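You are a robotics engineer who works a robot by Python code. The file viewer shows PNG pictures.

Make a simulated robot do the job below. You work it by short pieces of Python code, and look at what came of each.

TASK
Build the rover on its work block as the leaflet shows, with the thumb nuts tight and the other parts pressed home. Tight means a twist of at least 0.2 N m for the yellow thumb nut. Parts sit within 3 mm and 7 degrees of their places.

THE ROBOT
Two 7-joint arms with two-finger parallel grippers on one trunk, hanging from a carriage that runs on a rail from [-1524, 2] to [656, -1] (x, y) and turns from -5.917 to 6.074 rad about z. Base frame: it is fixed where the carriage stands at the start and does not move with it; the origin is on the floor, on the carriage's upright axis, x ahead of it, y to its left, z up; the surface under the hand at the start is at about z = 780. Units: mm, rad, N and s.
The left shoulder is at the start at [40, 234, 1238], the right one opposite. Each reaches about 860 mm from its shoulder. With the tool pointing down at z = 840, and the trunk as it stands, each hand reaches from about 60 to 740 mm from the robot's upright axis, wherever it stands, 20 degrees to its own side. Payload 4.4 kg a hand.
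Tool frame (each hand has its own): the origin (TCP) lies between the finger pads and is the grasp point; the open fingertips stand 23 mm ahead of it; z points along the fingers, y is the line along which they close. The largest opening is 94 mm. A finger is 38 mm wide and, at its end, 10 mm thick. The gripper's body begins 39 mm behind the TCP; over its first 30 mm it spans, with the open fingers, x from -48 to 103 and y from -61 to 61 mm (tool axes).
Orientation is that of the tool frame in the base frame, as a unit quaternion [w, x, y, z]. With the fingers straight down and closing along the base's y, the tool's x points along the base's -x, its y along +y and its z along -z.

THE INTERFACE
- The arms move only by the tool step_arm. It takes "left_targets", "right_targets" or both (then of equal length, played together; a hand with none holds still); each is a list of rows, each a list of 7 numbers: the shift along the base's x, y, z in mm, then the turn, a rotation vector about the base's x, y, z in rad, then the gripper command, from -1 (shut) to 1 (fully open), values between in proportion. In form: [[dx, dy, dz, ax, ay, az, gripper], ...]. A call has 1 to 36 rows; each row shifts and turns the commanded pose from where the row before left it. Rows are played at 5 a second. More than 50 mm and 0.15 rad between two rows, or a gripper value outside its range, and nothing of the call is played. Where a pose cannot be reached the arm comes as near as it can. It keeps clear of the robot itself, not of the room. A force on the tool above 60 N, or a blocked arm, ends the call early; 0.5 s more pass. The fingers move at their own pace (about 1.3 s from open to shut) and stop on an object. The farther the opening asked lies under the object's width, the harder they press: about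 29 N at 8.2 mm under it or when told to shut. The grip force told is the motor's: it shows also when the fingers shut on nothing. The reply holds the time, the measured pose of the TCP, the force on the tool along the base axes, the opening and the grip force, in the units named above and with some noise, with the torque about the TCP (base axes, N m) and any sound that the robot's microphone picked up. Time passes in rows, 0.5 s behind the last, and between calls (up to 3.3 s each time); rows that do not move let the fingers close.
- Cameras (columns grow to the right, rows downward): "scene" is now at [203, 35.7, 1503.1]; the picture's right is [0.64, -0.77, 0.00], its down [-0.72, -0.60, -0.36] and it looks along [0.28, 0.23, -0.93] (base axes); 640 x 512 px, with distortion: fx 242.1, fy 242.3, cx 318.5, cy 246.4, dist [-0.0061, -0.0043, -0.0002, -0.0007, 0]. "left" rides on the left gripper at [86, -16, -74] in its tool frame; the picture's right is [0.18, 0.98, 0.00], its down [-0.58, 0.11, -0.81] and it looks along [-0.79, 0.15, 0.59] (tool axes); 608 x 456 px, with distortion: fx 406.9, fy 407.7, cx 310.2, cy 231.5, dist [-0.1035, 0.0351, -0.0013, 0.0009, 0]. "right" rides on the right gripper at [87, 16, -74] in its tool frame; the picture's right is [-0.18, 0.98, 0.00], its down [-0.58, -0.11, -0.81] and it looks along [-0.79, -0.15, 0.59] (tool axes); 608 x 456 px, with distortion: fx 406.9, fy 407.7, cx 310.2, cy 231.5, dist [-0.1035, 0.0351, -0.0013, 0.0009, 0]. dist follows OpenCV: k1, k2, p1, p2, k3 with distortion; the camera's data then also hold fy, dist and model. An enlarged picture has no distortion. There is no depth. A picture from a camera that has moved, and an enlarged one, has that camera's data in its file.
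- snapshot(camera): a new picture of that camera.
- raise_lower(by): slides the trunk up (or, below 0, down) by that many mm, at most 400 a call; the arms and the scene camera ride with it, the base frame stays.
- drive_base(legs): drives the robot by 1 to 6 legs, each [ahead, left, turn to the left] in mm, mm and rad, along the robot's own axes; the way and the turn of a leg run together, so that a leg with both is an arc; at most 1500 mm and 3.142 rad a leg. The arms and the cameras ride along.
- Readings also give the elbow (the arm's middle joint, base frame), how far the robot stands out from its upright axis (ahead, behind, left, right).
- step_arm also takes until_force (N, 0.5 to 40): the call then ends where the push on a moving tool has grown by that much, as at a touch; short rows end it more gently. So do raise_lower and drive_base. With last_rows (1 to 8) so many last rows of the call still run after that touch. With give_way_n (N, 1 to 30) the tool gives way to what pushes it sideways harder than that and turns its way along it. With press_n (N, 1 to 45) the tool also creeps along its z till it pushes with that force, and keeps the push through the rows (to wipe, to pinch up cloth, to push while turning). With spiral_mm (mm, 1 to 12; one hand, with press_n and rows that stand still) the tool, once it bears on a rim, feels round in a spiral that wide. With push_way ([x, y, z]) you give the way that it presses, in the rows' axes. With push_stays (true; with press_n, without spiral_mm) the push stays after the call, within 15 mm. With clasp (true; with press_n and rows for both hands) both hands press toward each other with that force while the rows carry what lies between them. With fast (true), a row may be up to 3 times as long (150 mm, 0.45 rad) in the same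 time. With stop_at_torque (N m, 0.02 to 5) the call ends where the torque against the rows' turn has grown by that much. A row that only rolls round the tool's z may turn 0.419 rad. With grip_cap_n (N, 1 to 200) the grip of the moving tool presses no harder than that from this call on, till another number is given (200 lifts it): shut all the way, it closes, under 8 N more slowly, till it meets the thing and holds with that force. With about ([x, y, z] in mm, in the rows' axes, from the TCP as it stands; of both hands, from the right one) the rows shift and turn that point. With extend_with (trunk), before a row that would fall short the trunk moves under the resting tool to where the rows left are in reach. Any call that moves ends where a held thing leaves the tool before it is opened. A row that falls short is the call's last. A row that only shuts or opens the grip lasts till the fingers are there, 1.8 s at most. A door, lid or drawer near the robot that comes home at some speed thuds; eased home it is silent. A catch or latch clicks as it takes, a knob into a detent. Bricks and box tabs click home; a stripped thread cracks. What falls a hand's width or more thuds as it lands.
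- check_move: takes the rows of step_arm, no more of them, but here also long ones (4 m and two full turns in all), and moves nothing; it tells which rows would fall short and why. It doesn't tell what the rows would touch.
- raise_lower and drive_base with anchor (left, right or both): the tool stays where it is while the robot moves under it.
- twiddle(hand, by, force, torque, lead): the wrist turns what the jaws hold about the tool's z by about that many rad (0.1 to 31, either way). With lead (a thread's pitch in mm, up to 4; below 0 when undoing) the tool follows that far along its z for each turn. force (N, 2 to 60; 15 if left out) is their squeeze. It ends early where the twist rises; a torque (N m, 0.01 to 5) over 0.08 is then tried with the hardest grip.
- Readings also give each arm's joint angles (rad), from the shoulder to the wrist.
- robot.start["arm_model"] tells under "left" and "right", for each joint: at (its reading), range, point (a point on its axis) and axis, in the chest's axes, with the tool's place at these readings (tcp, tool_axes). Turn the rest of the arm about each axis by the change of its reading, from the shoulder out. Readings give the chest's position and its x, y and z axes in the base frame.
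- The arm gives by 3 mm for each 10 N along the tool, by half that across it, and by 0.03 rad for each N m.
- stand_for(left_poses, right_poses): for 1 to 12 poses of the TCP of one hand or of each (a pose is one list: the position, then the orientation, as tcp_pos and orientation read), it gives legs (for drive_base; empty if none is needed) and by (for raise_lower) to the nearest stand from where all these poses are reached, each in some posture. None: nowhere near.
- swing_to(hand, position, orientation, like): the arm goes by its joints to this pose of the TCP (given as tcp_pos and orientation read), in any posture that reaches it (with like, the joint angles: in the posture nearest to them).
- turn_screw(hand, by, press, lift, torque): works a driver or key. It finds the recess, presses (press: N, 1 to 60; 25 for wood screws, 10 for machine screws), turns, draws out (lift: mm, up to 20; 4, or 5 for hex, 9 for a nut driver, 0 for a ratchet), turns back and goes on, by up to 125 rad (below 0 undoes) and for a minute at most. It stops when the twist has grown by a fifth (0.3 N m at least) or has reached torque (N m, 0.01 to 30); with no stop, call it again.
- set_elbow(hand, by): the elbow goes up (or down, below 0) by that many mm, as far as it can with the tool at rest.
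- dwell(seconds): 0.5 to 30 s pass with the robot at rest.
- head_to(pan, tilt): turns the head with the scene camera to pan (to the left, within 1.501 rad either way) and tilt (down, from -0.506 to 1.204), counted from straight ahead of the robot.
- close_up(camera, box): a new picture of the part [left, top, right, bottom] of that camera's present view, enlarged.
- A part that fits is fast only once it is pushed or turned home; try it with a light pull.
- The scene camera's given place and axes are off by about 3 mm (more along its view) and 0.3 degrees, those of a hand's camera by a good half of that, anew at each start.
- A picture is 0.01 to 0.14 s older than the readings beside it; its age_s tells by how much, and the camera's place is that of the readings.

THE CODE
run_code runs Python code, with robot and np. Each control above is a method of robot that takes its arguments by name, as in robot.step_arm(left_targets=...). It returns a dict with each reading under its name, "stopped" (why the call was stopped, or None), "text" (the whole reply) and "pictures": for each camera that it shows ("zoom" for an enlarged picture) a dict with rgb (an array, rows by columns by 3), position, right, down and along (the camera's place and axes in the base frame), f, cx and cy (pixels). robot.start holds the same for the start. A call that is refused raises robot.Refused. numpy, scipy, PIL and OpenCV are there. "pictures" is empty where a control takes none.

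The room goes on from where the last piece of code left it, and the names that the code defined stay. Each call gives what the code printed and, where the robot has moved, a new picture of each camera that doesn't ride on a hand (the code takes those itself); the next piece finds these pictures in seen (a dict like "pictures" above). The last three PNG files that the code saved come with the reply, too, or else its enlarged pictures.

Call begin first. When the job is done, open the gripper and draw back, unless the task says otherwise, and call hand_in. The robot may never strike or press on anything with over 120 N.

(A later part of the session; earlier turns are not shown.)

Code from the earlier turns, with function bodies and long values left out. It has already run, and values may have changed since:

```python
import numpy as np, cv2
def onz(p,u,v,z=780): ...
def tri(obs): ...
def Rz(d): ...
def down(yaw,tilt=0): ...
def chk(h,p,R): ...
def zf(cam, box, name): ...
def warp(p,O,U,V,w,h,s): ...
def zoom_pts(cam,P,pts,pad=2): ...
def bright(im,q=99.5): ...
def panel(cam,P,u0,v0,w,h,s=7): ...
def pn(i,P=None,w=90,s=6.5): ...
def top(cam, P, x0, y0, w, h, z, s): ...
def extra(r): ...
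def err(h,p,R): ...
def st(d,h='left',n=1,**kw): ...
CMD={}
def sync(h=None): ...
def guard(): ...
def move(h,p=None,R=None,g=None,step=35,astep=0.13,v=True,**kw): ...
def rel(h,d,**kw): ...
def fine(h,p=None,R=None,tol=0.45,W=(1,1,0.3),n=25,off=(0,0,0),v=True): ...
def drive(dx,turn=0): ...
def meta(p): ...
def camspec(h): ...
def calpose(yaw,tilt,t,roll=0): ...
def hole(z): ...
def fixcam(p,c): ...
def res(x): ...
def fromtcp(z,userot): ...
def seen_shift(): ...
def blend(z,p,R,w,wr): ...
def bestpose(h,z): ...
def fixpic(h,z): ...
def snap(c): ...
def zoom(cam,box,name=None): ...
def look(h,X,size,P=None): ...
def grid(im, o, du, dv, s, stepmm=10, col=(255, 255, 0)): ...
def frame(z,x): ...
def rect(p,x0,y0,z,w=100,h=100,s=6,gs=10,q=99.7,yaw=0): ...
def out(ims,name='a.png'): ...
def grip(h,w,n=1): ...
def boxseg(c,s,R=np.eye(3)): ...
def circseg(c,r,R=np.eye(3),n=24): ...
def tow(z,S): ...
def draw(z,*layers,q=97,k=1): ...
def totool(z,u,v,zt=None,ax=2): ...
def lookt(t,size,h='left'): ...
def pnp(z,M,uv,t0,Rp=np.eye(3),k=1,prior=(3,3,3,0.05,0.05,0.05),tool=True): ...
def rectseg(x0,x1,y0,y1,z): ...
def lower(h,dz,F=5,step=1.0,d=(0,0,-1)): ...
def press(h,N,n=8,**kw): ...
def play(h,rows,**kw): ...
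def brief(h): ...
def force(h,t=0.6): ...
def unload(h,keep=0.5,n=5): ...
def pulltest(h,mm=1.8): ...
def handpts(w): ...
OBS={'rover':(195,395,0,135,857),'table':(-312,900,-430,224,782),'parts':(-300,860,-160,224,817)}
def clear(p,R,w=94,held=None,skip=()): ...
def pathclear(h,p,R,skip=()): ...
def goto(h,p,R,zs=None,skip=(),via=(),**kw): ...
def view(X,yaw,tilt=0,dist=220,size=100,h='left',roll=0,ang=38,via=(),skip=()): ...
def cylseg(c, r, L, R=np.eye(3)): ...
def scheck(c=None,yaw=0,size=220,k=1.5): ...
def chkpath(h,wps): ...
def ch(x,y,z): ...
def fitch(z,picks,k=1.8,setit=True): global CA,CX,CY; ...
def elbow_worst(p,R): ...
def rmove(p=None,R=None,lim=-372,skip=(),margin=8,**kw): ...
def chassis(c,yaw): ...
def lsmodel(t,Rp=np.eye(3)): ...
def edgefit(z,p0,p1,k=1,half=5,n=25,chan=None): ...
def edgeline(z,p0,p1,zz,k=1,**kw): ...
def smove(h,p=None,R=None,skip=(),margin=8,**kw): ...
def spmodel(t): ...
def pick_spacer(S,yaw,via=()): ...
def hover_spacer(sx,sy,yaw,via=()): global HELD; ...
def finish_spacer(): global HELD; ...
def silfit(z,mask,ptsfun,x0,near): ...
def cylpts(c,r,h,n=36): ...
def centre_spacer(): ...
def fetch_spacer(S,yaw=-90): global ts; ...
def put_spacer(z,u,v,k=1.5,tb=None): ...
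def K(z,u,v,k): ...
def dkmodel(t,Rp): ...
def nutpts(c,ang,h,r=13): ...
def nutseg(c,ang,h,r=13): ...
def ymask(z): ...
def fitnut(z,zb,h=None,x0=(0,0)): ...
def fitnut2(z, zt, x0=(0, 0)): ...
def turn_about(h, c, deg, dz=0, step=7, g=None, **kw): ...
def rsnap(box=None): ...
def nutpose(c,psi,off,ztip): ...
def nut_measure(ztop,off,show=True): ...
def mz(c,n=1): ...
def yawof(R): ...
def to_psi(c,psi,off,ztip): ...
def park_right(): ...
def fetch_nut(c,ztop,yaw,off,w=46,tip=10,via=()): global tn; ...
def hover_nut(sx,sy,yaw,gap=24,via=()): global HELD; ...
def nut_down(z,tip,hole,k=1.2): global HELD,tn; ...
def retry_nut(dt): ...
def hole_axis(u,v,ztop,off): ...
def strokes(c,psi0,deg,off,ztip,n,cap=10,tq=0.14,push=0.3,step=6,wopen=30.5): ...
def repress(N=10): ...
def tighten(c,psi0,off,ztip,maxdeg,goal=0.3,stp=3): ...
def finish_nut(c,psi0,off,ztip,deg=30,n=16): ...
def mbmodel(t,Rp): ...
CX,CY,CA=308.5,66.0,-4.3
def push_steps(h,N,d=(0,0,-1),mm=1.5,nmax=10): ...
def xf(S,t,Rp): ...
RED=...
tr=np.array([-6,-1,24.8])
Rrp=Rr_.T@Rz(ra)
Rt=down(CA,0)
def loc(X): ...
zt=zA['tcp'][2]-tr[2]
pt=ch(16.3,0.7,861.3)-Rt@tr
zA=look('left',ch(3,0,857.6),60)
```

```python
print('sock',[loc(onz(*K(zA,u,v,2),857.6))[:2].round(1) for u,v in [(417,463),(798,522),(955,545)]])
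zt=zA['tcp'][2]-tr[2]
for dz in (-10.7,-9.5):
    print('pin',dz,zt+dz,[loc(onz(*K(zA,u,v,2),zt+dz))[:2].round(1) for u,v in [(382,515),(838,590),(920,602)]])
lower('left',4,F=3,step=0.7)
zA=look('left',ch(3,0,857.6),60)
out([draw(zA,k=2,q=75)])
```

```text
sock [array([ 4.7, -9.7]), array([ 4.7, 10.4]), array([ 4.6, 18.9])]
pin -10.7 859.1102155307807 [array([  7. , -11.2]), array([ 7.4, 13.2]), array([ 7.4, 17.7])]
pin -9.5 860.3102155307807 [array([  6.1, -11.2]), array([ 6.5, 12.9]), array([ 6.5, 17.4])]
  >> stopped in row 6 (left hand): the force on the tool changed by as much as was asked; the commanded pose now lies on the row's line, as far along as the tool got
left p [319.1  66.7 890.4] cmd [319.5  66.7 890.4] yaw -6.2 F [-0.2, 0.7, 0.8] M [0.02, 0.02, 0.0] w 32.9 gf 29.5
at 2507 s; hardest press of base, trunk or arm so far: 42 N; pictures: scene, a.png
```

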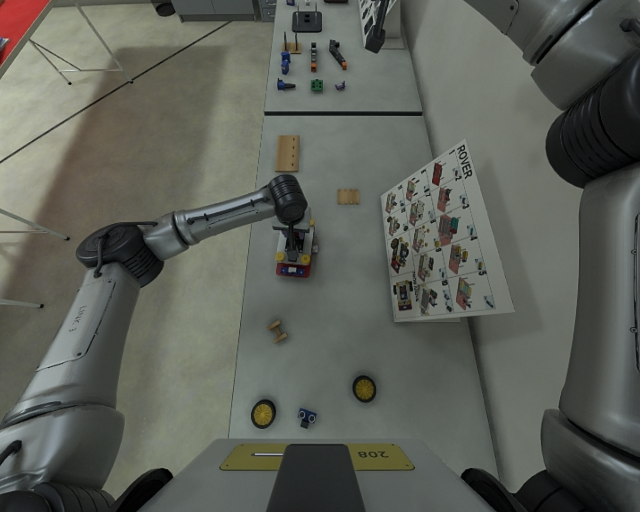

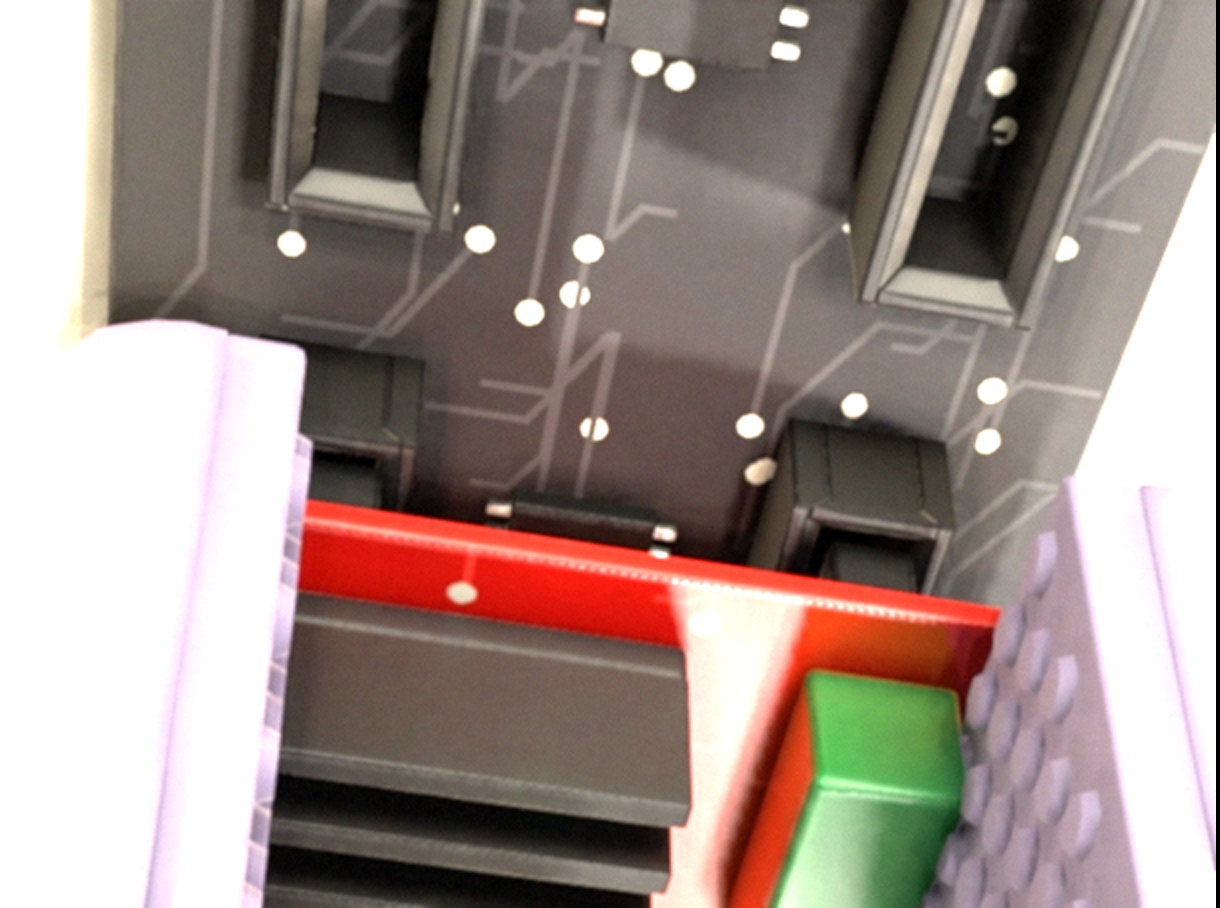

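```python
rel('left',Rz(CA)@[-0.7,-0.5,0])
push_steps('left',6,mm=1.2,nmax=7)
zA=look('left',ch(3,0,857.6),60)
out([draw(zA,k=2,q=75)])
```

```text
left p [319.1  66.7 890.4] cmd [318.7  66.3 890.4] yaw -6.2 F [-0.2, 0.3, -0.5] M [-0.04, 0.0, -0.01] w 32.9 gf 29.0 
[317.5  65.4 891.5] [ 0.   0.1 -0.4] [0.0, -0.04, 0.0]
[318.5  66.3 891. ] [ 0.6 -0.1 -0.2] [0.0, 0.01, 0.04]
[318.9  66.5 889.2] [-0.1 -0.4  0.5] [-0.04, -0.02, -0.01]
[319.   66.6 888.1] [ 0.7 -0.5 -1.3] [0.01, -0.02, 0.01]
  >> heard: snap
[318.9  66.1 887.1] [0.2 0.8 2. ] [-0.01, -0.04, 0.04]
[318.9  66.1 887.1] [-1.2 -0.2  3.2] [-0.05, -0.02, 0.01]
[318.9  66.1 887.1] [-1.3 -0.3  5.8] [-0.02, 0.0, 0.0]
at 2515 s; hardest press of base, trunk or arm so far: 42 N; pictures: scene, a.png
```

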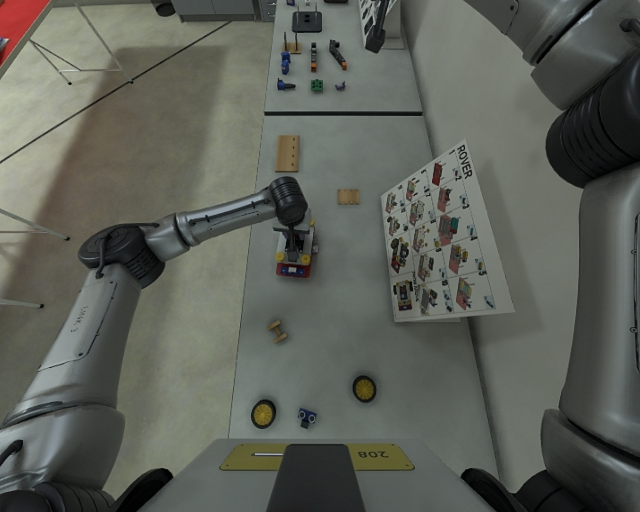

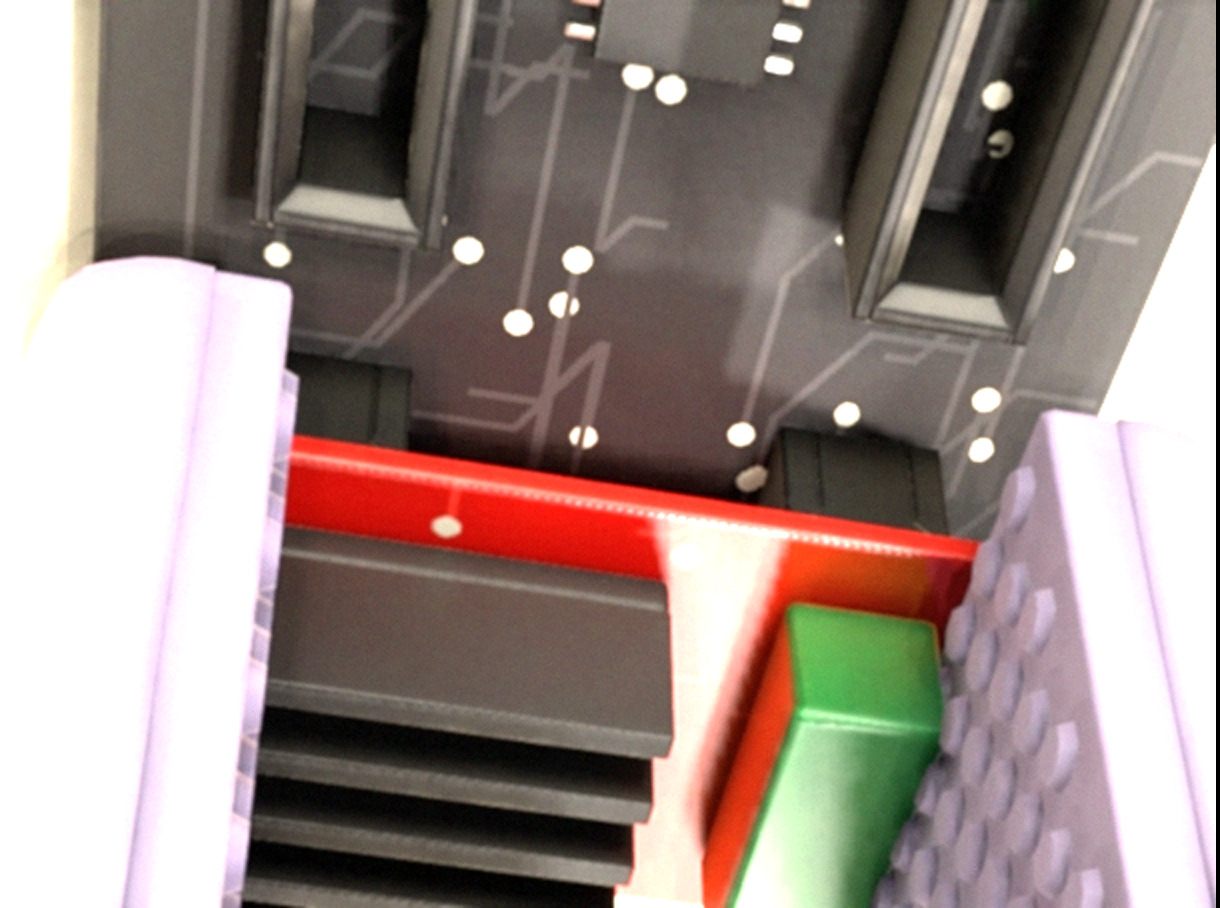

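```python
push_steps('left',14,mm=1.5,nmax=4)
unload('left')
pulltest('left',1.5)
grip('left',44)
rel('left',[0,0,45],step=15)
zA=look('left',ch(0,0,857.6),110)
out([draw(zA,xf(RED,ch(16,0,861.3),Rz(CA+90)),k=2,q=90)])
```

```text
[319.   66.1 887.1] [-3.3  0.1  9.9] [0.0, 0.02, -0.02]
[319.1  66.  887.1] [-3.1  2.7 12.2] [0.04, 0.0, 0.03]
[319.1  66.  887. ] [-3.6  0.9 15.9] [0.04, 0.03, 0.06]
left p [319.1  66.  887.1] cmd [318.9  66.2 887.1] yaw -6.3 F [1.1, 0.0, 0.0] M [0.0, -0.05, -0.03] w 32.9 gf 29.0 
pull [ 0.5  1.  -3.8] along 3.8 [319.1  66.  887.1]
left p [319.2  66.  887.1] cmd [318.9  66.2 887.1] yaw -6.3 F [-0.4, 0.3, -0.2] M [0.02, 0.01, -0.06] w 43.7 gf 0.0 
left p [318.7  65.6 931.9] cmd [318.8  65.9 932. ] yaw -6.1 F [0.3, -0.3, -0.8] M [-0.03, 0.02, 0.01] w 43.7 gf 0.1
at 2525 s; hardest press of base, trunk or arm so far: 42 N; pictures: scene, a.png
```

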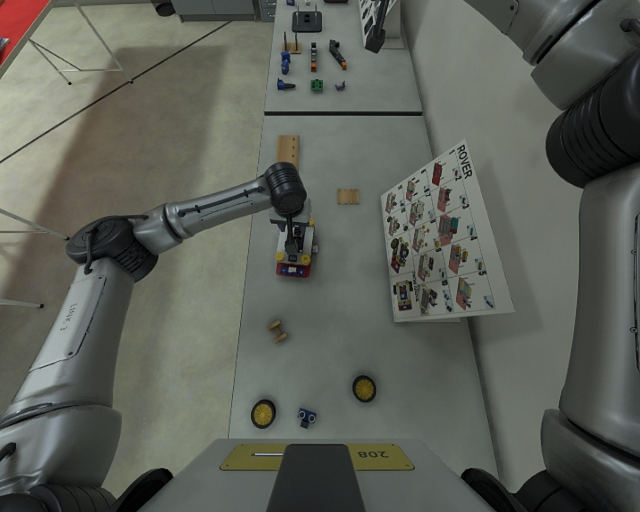

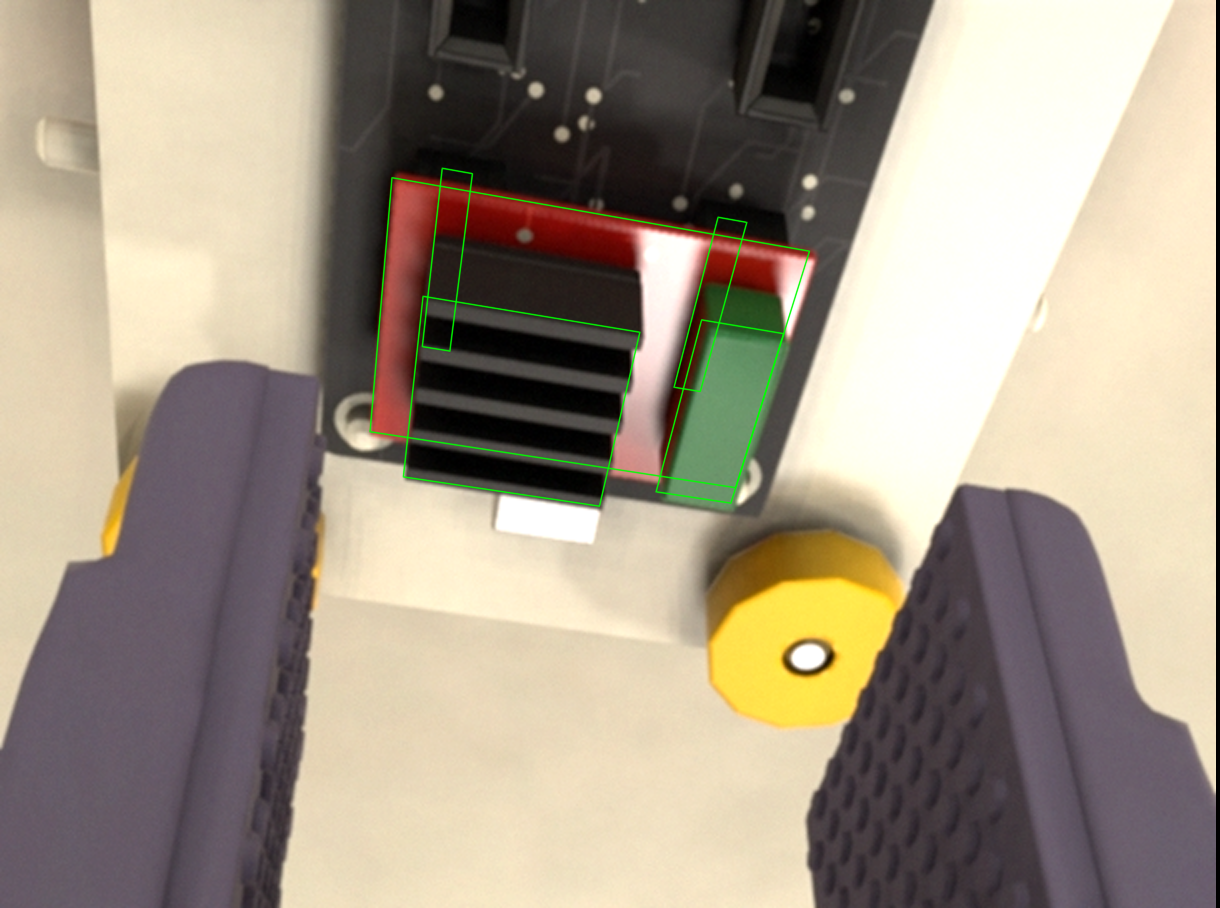

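```python
print(OBS)
OBS['rover']=(195,384,-4,130,875)
move('left',[300,110,1000],down(0,0))
drive(-480)
brief('left'); brief('right')
```

```text
{'rover': (195, 384, -4, 130, 863), 'table': (-312, 900, -430, 222, 781), 'parts': (-300, 860, -160, 224, 817)}
left p [300.2 111.5 999.6] cmd [300.1 110.5 999.9] yaw -0.0 F [-1.0, 0.5, 0.6] M [0.01, 0.03, 0.04] w 43.7 gf 0.0 
robot [-670.5, 1.6, 1243.2] [-668.7, 4.2, -0.003] [820.0, 94.0, 480.0, 367.0] None
left p [-182.2  111.2  999.3] cmd [-182.2  111.2  999.3] yaw -0.0 F [-0.4, 0.0, 0.4] M [0.01, 0.0, 0.04] w 43.7 gf 0.0 
right p [ 119.  -110.3 1291.3] cmd [ 119.  -110.3 1291.3] yaw 0.1 F [1.1, -0.3, -0.3] M [0.01, 0.01, 0.01] w 5.8 gf 0.1 elb [-277.5, -292.3, 1348.9]
at 2529 s; hardest press of base, trunk or arm so far: 42 N; pictures: scene
```

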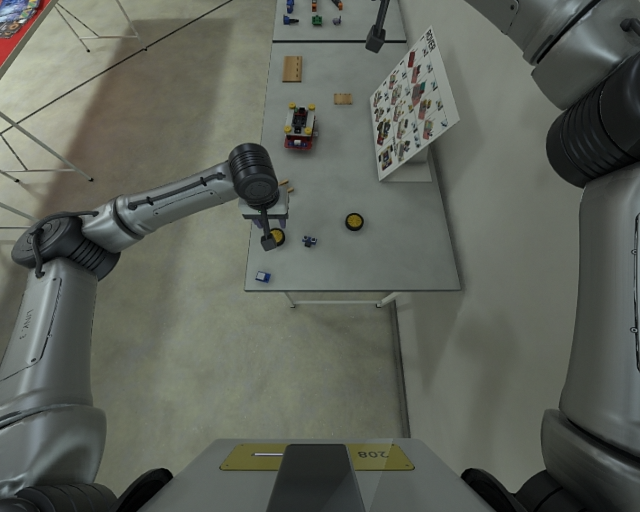

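```python
grip('left',90)
Xb=np.array([-275,170,788.])
zb1=view(Xb,0,0,dist=190,size=80,ang=30)
zb2=view(Xb,-90,0,dist=190,size=80,ang=30)
out([draw(zb1,k=1.5),draw(zb2,k=1.5)])
```

```text
left p [-183.6  111.9 1000. ] cmd [-183.   111.6  999.7] yaw -0.0 F [0.2, -0.1, 0.5] M [0.02, -0.01, 0.0] w 89.6 gf 0.1
at 2535 s; hardest press of base, trunk or arm so far: 42 N; pictures: scene, a.png
```

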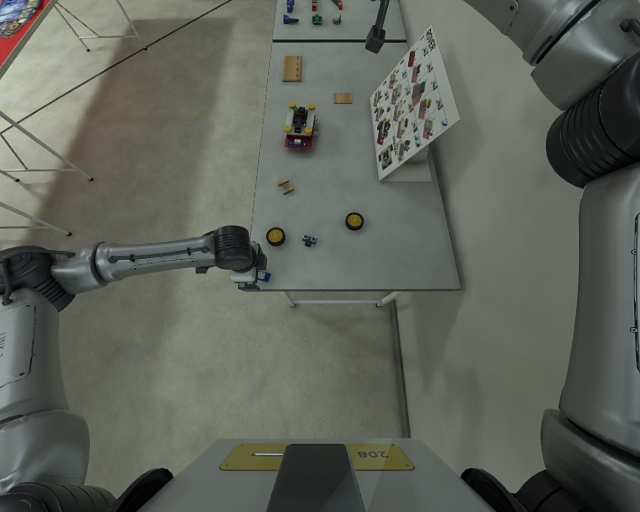

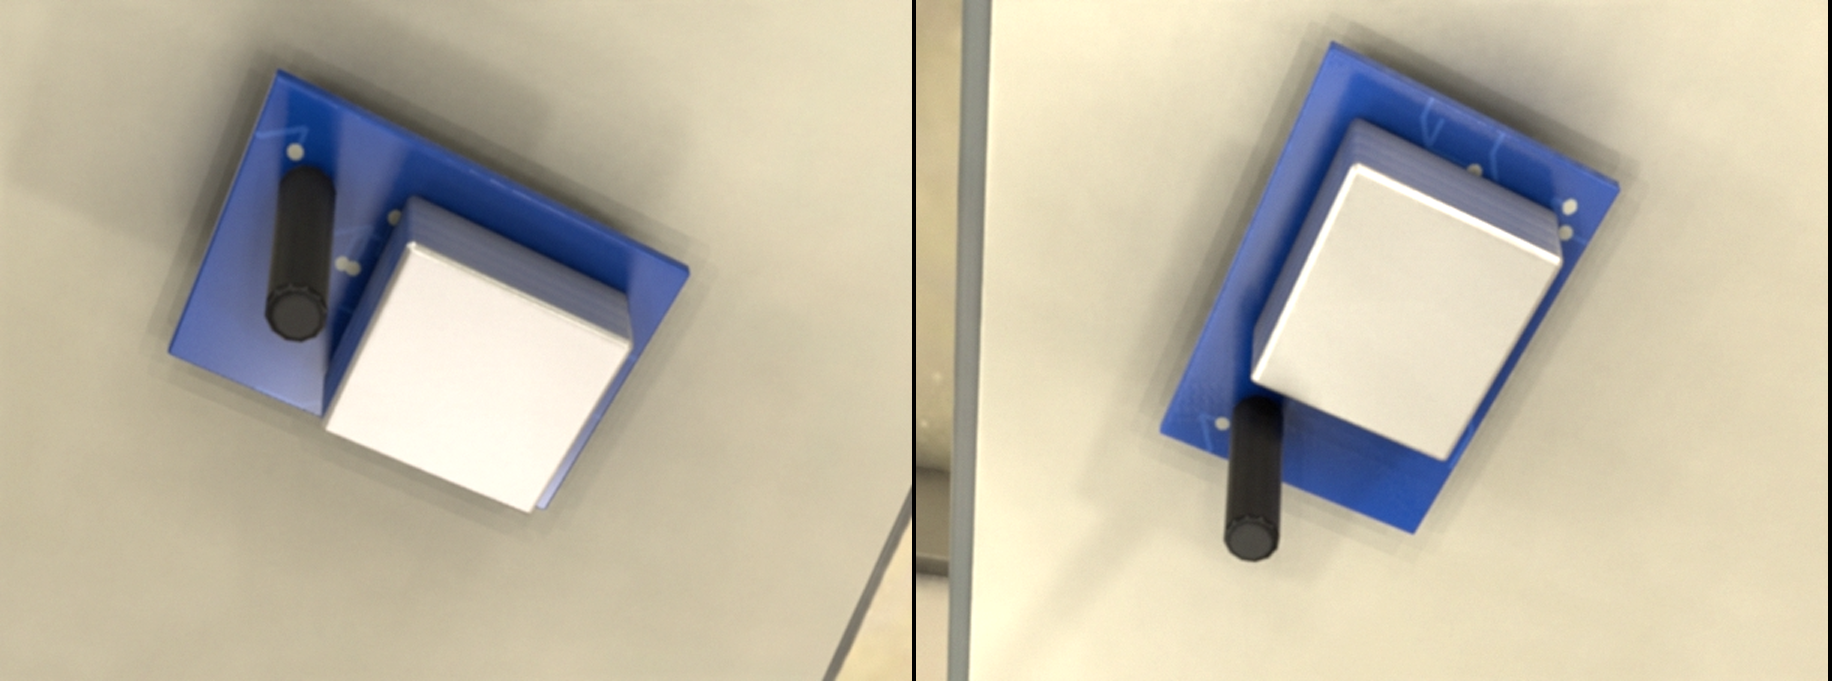

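```python
pp={'A':((278,75),(1160,432)),'B':((689,272),(1332,46)),'C':((543,509),(1619,188)),'D':((168,352),(1414,533)),'a':((411,245),(1251,378)),'b':((633,345),(1355,165)),'c':((530,513),(1561,261)),'d':((326,428),(1445,460)),'ant':((296,316),(1251,540))}
W={}
for k,(u1,u2) in pp.items():
    W[k],e=tri([K(zb1,*u1,1.5),K(zb2,u2[0]-916,u2[1],1.5)]); print(k,W[k].round(1),e)
bc=(W['A']+W['B']+W['C']+W['D'])/4
ex=(W['B']-W['A']+W['C']-W['D']); ey=(W['A']-W['D']+W['B']-W['C'])
ba=(np.degrees(np.arctan2(ex[1],ex[0]))+np.degrees(np.arctan2(ey[1],ey[0]))%360-90)/2
print(bc,ba)
for k in W: print(k,(Rz(-ba)@(W[k]-bc)).round(1))
```

```text
A [-292.5  151.7  791.1] [0.28, 0.28]
B [-282.1  190.2  790.9] [0.27, 0.27]
C [-255.3  183.   791. ] [0.38, 0.38]
D [-265.5  144.5  791. ] [0.32, 0.32]
a [-284.9  164.4  799.7] [0.42, 0.42]
b [-279.3  185.2  799.6] [0.25, 0.25]
c [-260.4  180.2  799.5] [0.26, 0.26]
d [-266.   159.6  799.9] [0.14, 0.14]
ant [-283.3  155.3  810.7] [0.37, 0.37]
[-273.828  167.363  791.022] 75.05359750362322
A [-19.9  14.    0.1]
B [20.  13.9 -0.1]
C [ 19.9 -13.9   0. ]
D [-19.9 -14.   -0. ]
a [-5.7  9.9  8.6]
b [15.9  9.9  8.6]
c [15.9 -9.7  8.4]
d [-5.5 -9.6  8.8]
ant [-14.1   6.1  19.7]
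at 2535 s; hardest press of base, trunk or arm so far: 42 N; pictures: none, as the robot has not moved
```

```python
BLUE=rectseg(-20,20,-14,14,0)+rectseg(-6,16,-10,10,8.6)+circseg([-14,6,19.8],2.5)
for s in(-1,1): BLUE+=rectseg(s*14.3-2.2,s*14.3+2.2,-9.8,9.8,-10)
tb=np.array([-3.,0,18.])
Rb_=down(ba-90,0); pb_=bc-Rb_@tb; print(pb_)
grip('left',52)
goto('left',pb_+[0,0,40],Rb_)
move('left',pb_+[0,0,10],Rb_,step=5,until_force=3)
z1=look('left',bc,80)
out([draw(z1,xf(BLUE,bc,Rz(ba)),k=2)])
```

```text
[-276.727  168.136  809.022]
left p [-278.   175.8  878.7] cmd [-276.8  176.6  879. ] yaw -90.2 F [0.2, -0.1, 0.5] M [-0.04, -0.01, -0.02] w 51.5 gf 0.2 
left p [-276.8  167.9  849.7] cmd [-276.7  168.1  849.1] yaw -14.9 F [0.2, 0.8, 0.2] M [0.02, 0.01, 0.02] w 51.5 gf 0.0 
left p [-274.1  167.9  819.5] cmd [-276.3  168.1  819.1] yaw -14.9 F [0.1, 0.1, -0.1] M [-0.01, 0.01, -0.02] w 51.5 gf 0.0
at 2543 s; hardest press of base, trunk or arm so far: 42 N; pictures: scene, a.png
```

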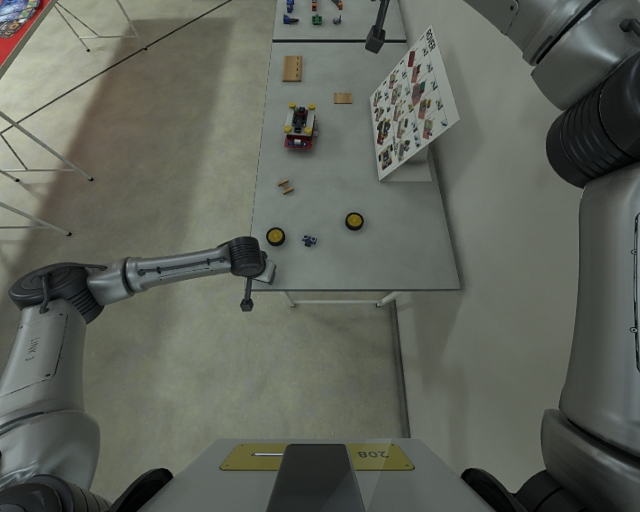

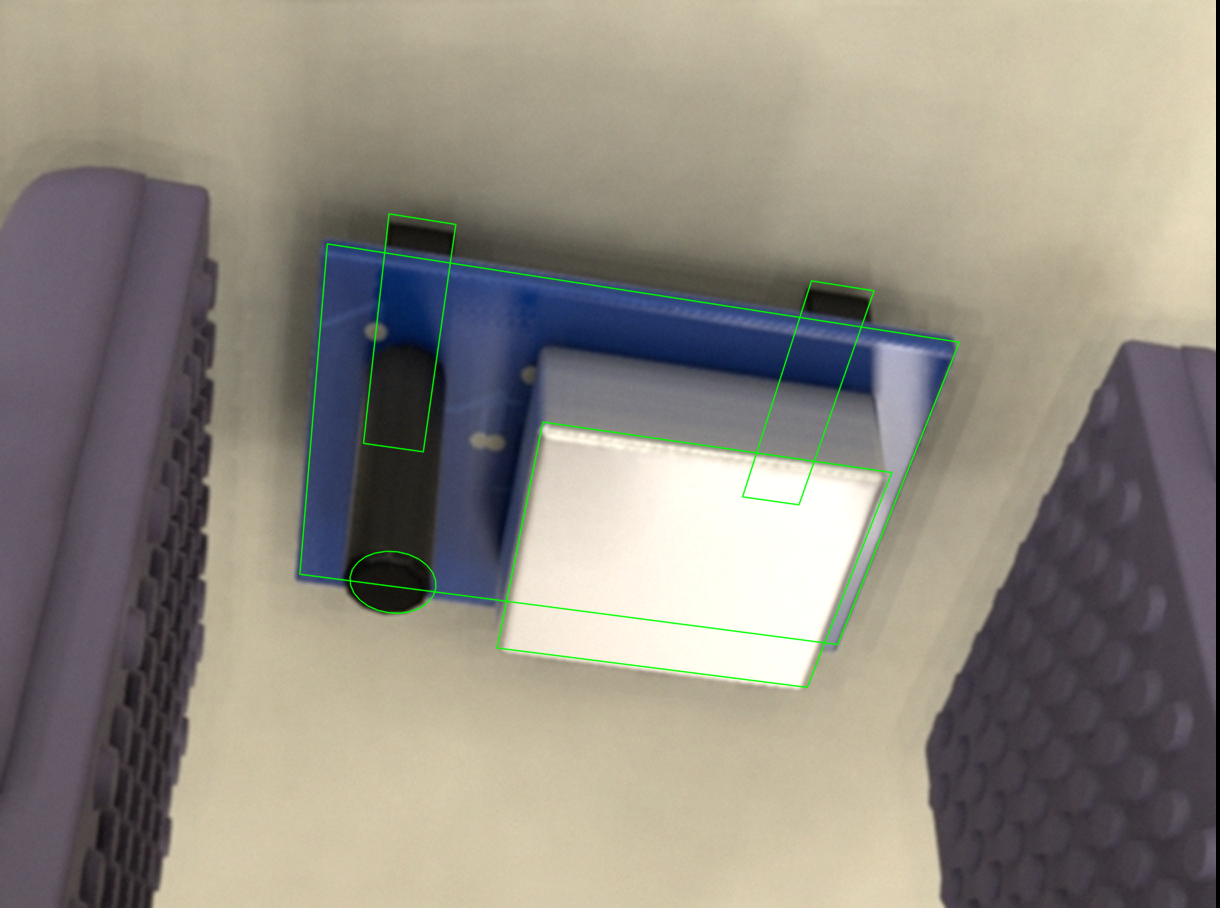

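```python
move('left',pb_,Rb_,step=2.5,until_force=3)
grip('left',0)
print(force('left'))
rel('left',[0,0,25],step=6)
z1=lookt(tb,80); P=z1
out([draw(z1,xf(BLUE,P['tcp']+P['Rt']@tb,P['Rt']@Rrp),k=2)])
```

```text
left p [-276.1  166.8  810. ] cmd [-276.6  167.9  809.2] yaw -14.9 F [0.2, -0.3, 0.0] M [0.0, 0.04, 0.0] w 51.5 gf 0.0 
left p [-275.9  167.3  810. ] cmd [-276.5  167.9  809.3] yaw -14.9 F [-0.5, 0.6, -0.8] M [0.0, 0.03, -0.02] w 38.7 gf 28.5 
[ 0.5  0.7 -0.3]
left p [-276.9  168.2  834. ] cmd [-276.6  167.9  834.2] yaw -14.9 F [0.5, 0.0, -0.5] M [0.0, -0.02, -0.03] w 38.7 gf 28.6
at 2548 s; hardest press of base, trunk or arm so far: 42 N; pictures: scene, a.png
```

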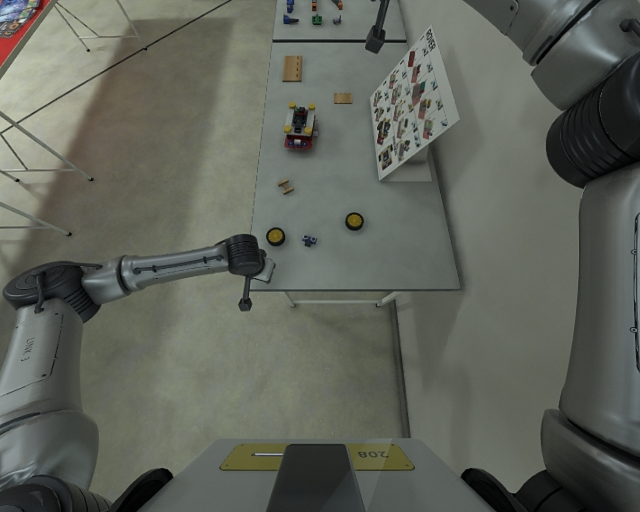

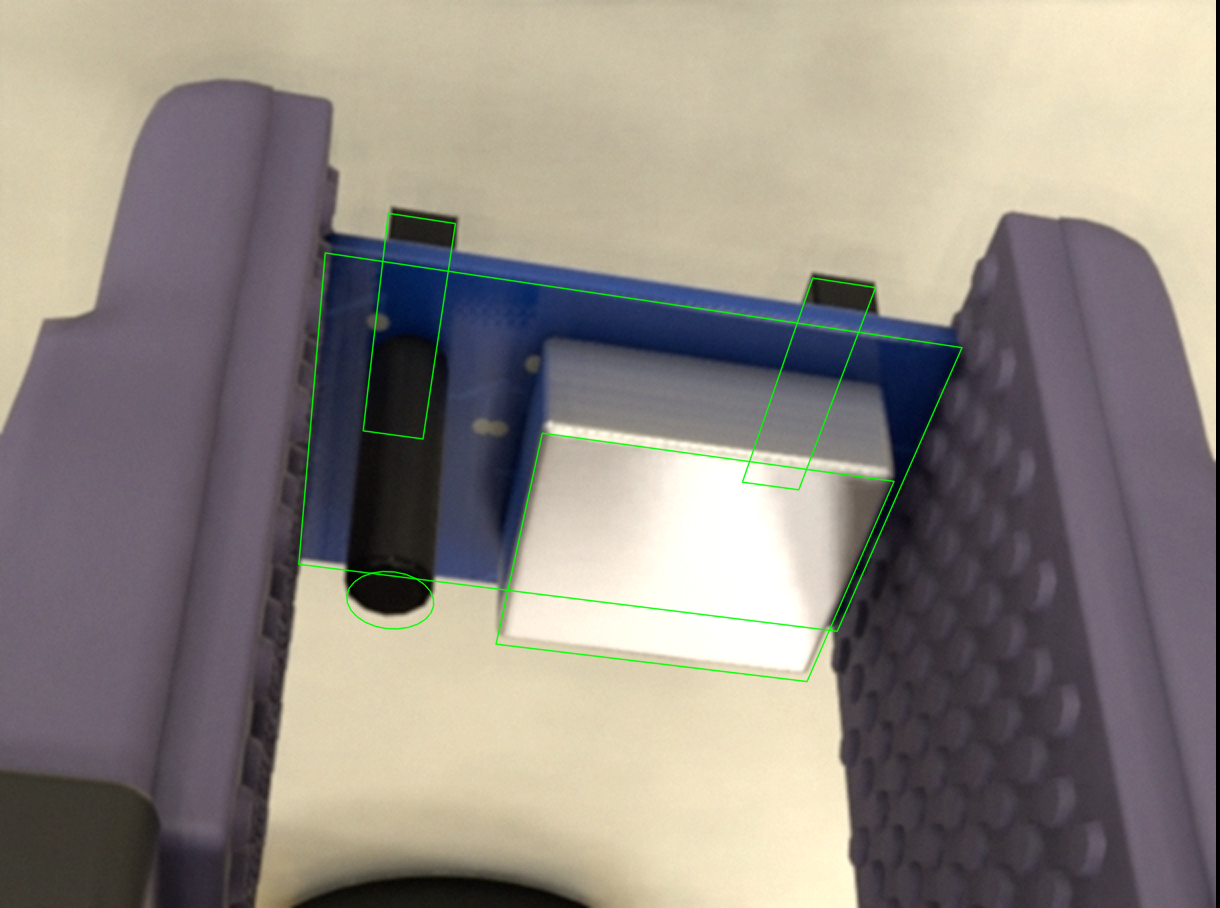

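```python
tb=np.array([-3.,0,18.9])
move('left',[-230,130,990],down(CA,0))
drive(480)
Rt=down(CA,0)
pt=ch(-20,0.2,861.6)-Rt@tb; print(pt)
smove('left',pt+[0,0,70],Rt)
move('left',pt+[0,0,25],Rt,step=10,until_force=3)
zA=look('left',ch(-25,0,862),90); P=zA
out([draw(zA,xf(BLUE,P['tcp']+P['Rt']@tb,P['Rt']@Rrp),k=2,q=85)])
```

```text
left p [-230.   129.1  990.1] cmd [-230.   129.9  990. ] yaw -6.0 F [0.2, 0.4, -0.6] M [-0.03, 0.03, 0.01] w 38.7 gf 28.6 
robot [-193.9, 0.6, 1241.5] [-195.0, 2.0, -0.001] [819.0, 94.0, 508.0, 367.0] None
[286.197  68.658 880.5  ]
left p [285.7  69.  950.2] cmd [285.9  68.8 950.3] yaw -6.0 F [0.5, 0.2, 0.1] M [0.02, -0.01, -0.01] w 38.7 gf 29.6 
left p [284.5  68.5 904.4] cmd [285.6  68.6 905.1] yaw -6.0 F [0.3, 0.3, 0.4] M [-0.01, 0.03, -0.03] w 38.7 gf 28.1
at 2557 s; hardest press of base, trunk or arm so far: 42 N; pictures: scene, a.png
```

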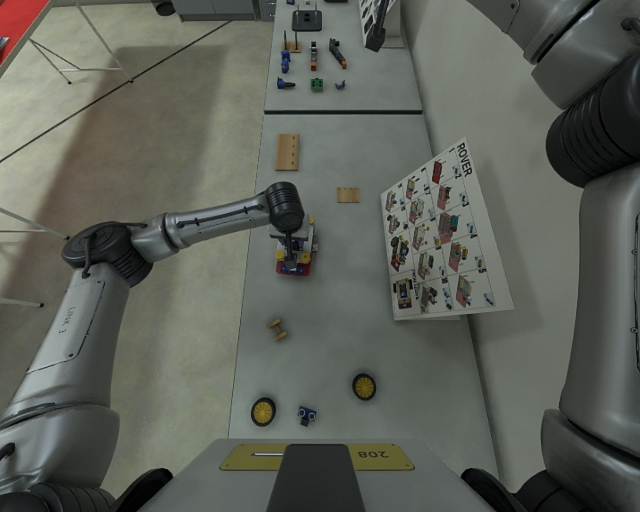

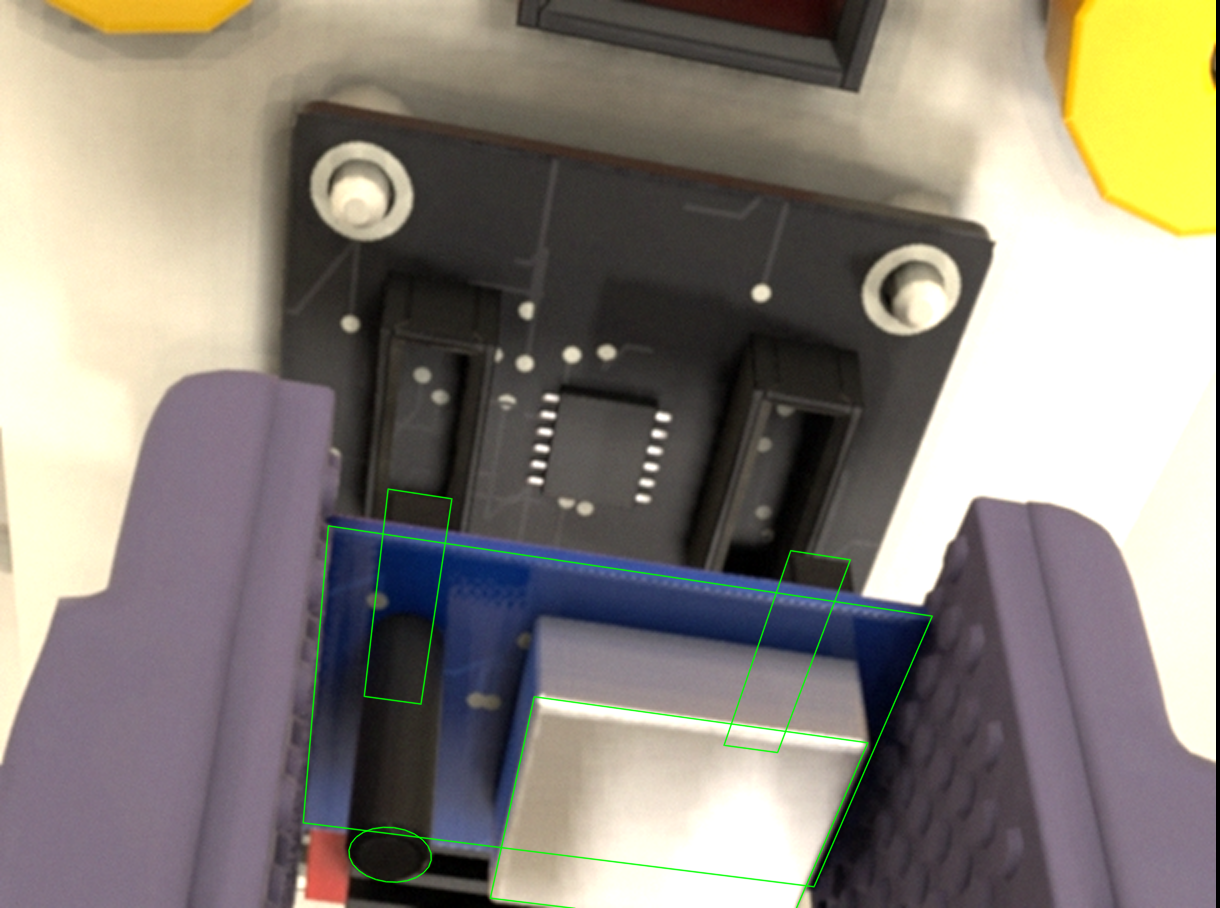

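```python
print('sock',[loc(onz(*K(zA,u,v,2),857.6))[:2].round(1) for u,v in [(378,331),(497,348),(742,388),(861,406)]])
print('holes',[loc(onz(*K(zA,u,v,2),850.6))[:2].round(1) for u,v in [(362,191),(911,289)]])
print('module',loc(zA['tcp']+zA['Rt']@tb), loc(CMD['left']['p']+Rt@tb))
```

```text
sock [array([-30.6, -18.6]), array([-30.9,  -9.7]), array([-30.9,   9.3]), array([-31.1,  18.8])]
holes [array([-37.3, -20.9]), array([-37.3,  21.5])]
module [-21.041  -0.021 886.121] [-20.602   0.081 886.204]
at 2557 s; hardest press of base, trunk or arm so far: 42 N; pictures: none, as the robot has not moved
```

```python
move('left',CMD['left']['p']+Rz(CA)@[1.3,0,-17],step=3,until_force=3)
zA=look('left',ch(-30,0,857.6),60); P=zA
out([draw(zA,k=2,q=75)])
```

```text
left p [286.   69.3 888.3] cmd [286.6  68.7 888.2] yaw -6.0 F [1.1, -0.2, -0.4] M [0.02, -0.03, 0.0] w 38.7 gf 28.5
at 2559 s; hardest press of base, trunk or arm so far: 42 N; pictures: scene, a.png
```

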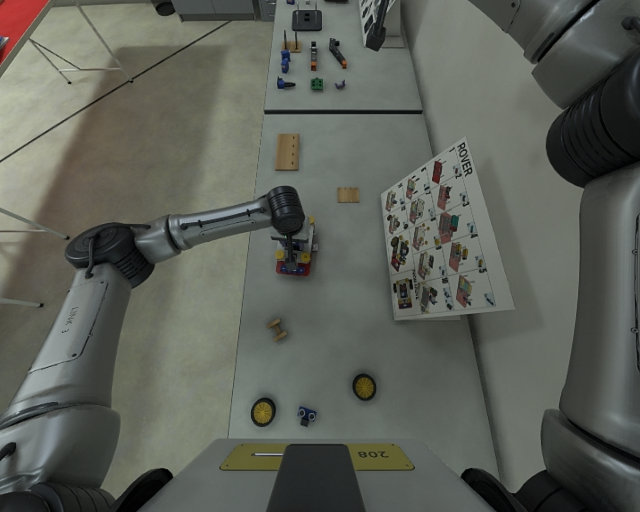

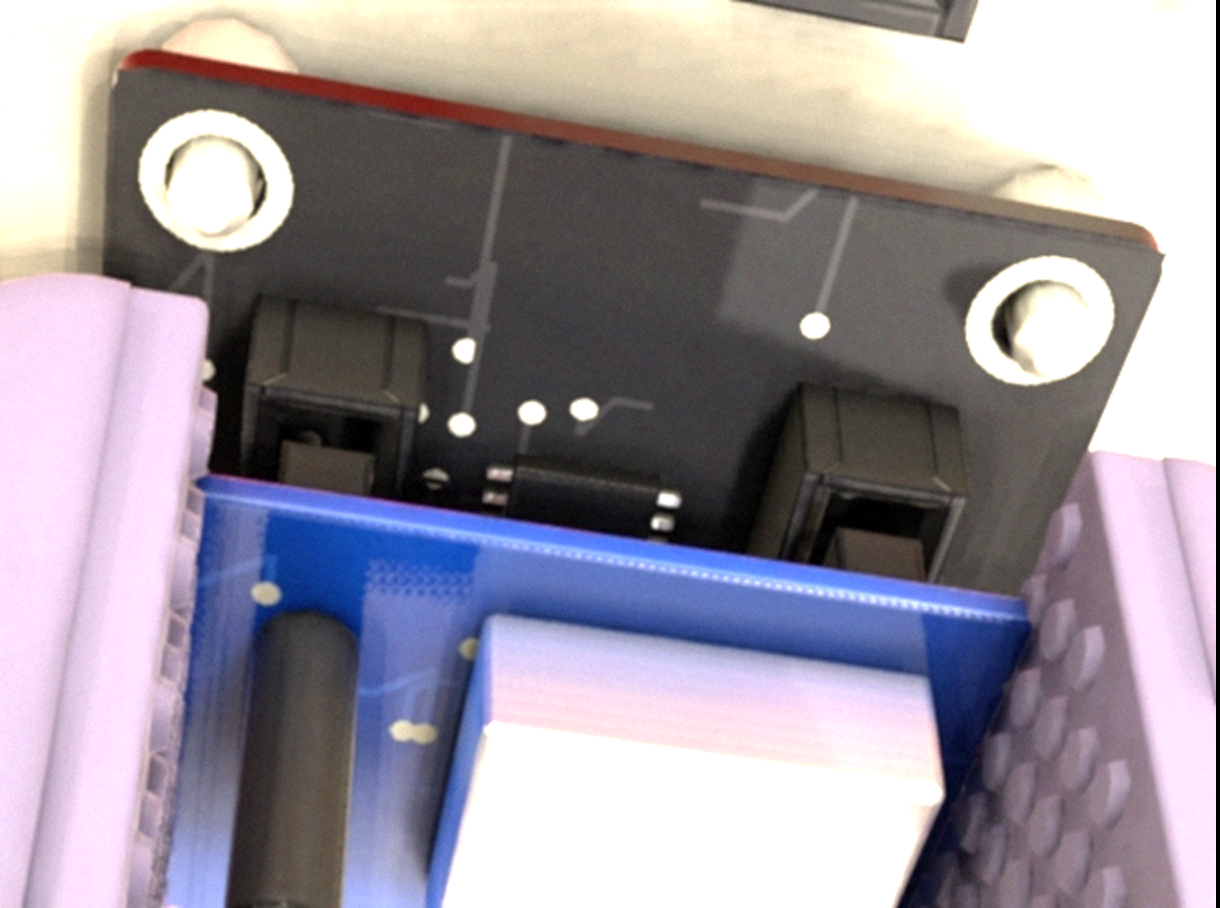

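```python
rel('left',Rz(CA)@[-0.3,-0.2,0])
push_steps('left',6,mm=1.4,nmax=9)
zA=look('left',ch(-30,0,857.6),60)
out([draw(zA,k=2,q=75)])
```

```text
left p [285.9  69.3 888.4] cmd [286.3  68.5 888.2] yaw -6.0 F [0.2, 0.0, 0.0] M [0.0, 0.01, -0.02] w 38.7 gf 29.2 
[286.3  68.5 888.8] [-0.1  0.7  0.2] [0.01, 0.0, -0.01]
[286.4  68.5 886.7] [0.2 0.1 0.8] [0.03, -0.02, 0.02]
[285.7  68.7 883.9] [-0.5  0.  -0.4] [-0.01, 0.0, 0.0]
[286.3  69.1 883.7] [-0.4  0.2 -0.5] [0.01, -0.01, 0.02]
[286.4  69.7 881.9] [ 0.4 -0.8 -0.5] [0.01, -0.01, 0.0]
  >> heard: snap
[285.7  69.3 881.1] [-1.5  0.1  2. ] [0.06, 0.02, 0.03]
[285.7  69.3 881.1] [-2.8  0.2  7. ] [0.09, 0.02, 0.02]
at 2567 s; hardest press of base, trunk or arm so far: 42 N; pictures: scene, a.png
```

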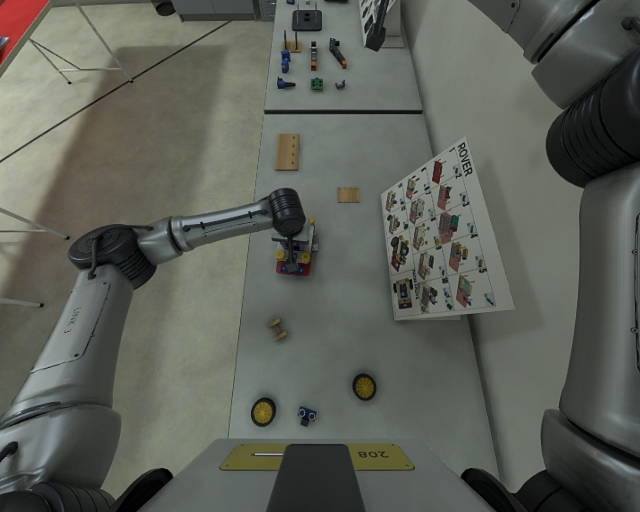

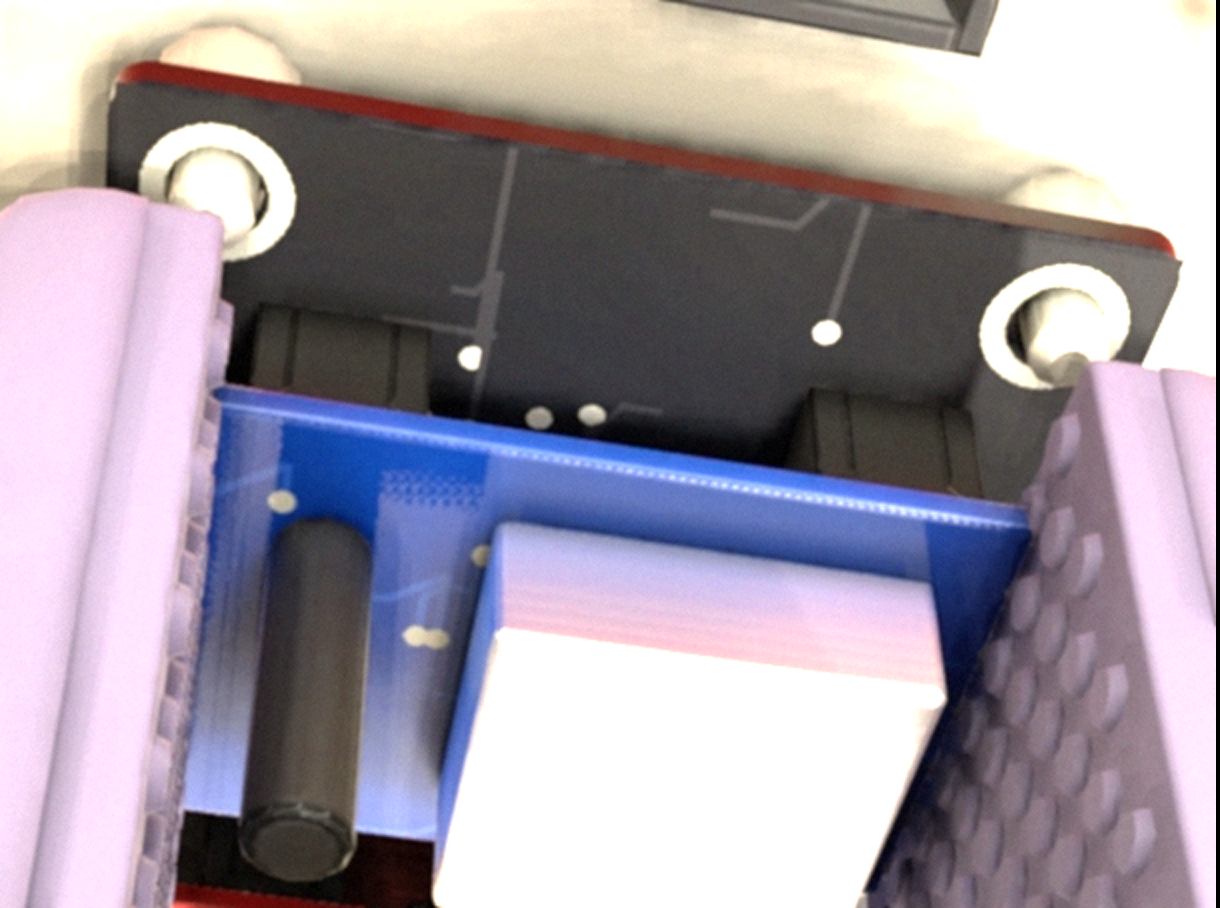

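```python
push_steps('left',13,mm=1.4,nmax=3)
unload('left')
pulltest('left',1.5)
grip('left',52)
rel('left',[0,0,60],step=15)
OBS['rover']=(195,384,-4,130,884)
grip('left',90)
zs1=view(ch(-45,0,856),CA,0,dist=190,size=130,ang=30)
out([draw(zs1,xf(BLUE,ch(-20,0,861.6),Rz(CA+90)),xf(RED,ch(16,0,861.6),Rz(CA+90)),k=2,q=90)])
```

```text
[285.8  69.3 881.1] [-2.6  1.2  9.6] [0.08, -0.02, 0.01]
[285.8  69.3 881.1] [-4.8  0.9 11.5] [0.09, 0.05, -0.02]
[285.9  69.3 881. ] [-5.6  1.  16.3] [0.15, 0.03, 0.03]
left p [285.6  69.7 881.1] cmd [285.6  69.4 881.1] yaw -6.0 F [-0.2, -0.2, 0.0] M [0.09, -0.01, 0.02] w 38.7 gf 28.4 
pull [ 0.8 -0.7 -3.5] along 3.5 [285.6  69.7 881.1]
left p [285.6  69.6 881.2] cmd [285.6  69.4 881.1] yaw -6.0 F [1.1, -0.3, 0.2] M [0.02, -0.02, 0.0] w 51.9 gf 0.1 
left p [286.1  69.4 940.2] cmd [285.8  69.4 940.7] yaw -6.0 F [-0.6, 0.2, 0.1] M [0.03, 0.01, 0.01] w 51.9 gf 0.0 
left p [286.   69.4 940.1] cmd [285.8  69.4 940.7] yaw -6.0 F [-1.6, -0.9, 0.5] M [-0.02, 0.0, -0.03] w 90.2 gf 0.0
at 2579 s; hardest press of base, trunk or arm so far: 42 N; pictures: scene, a.png
```

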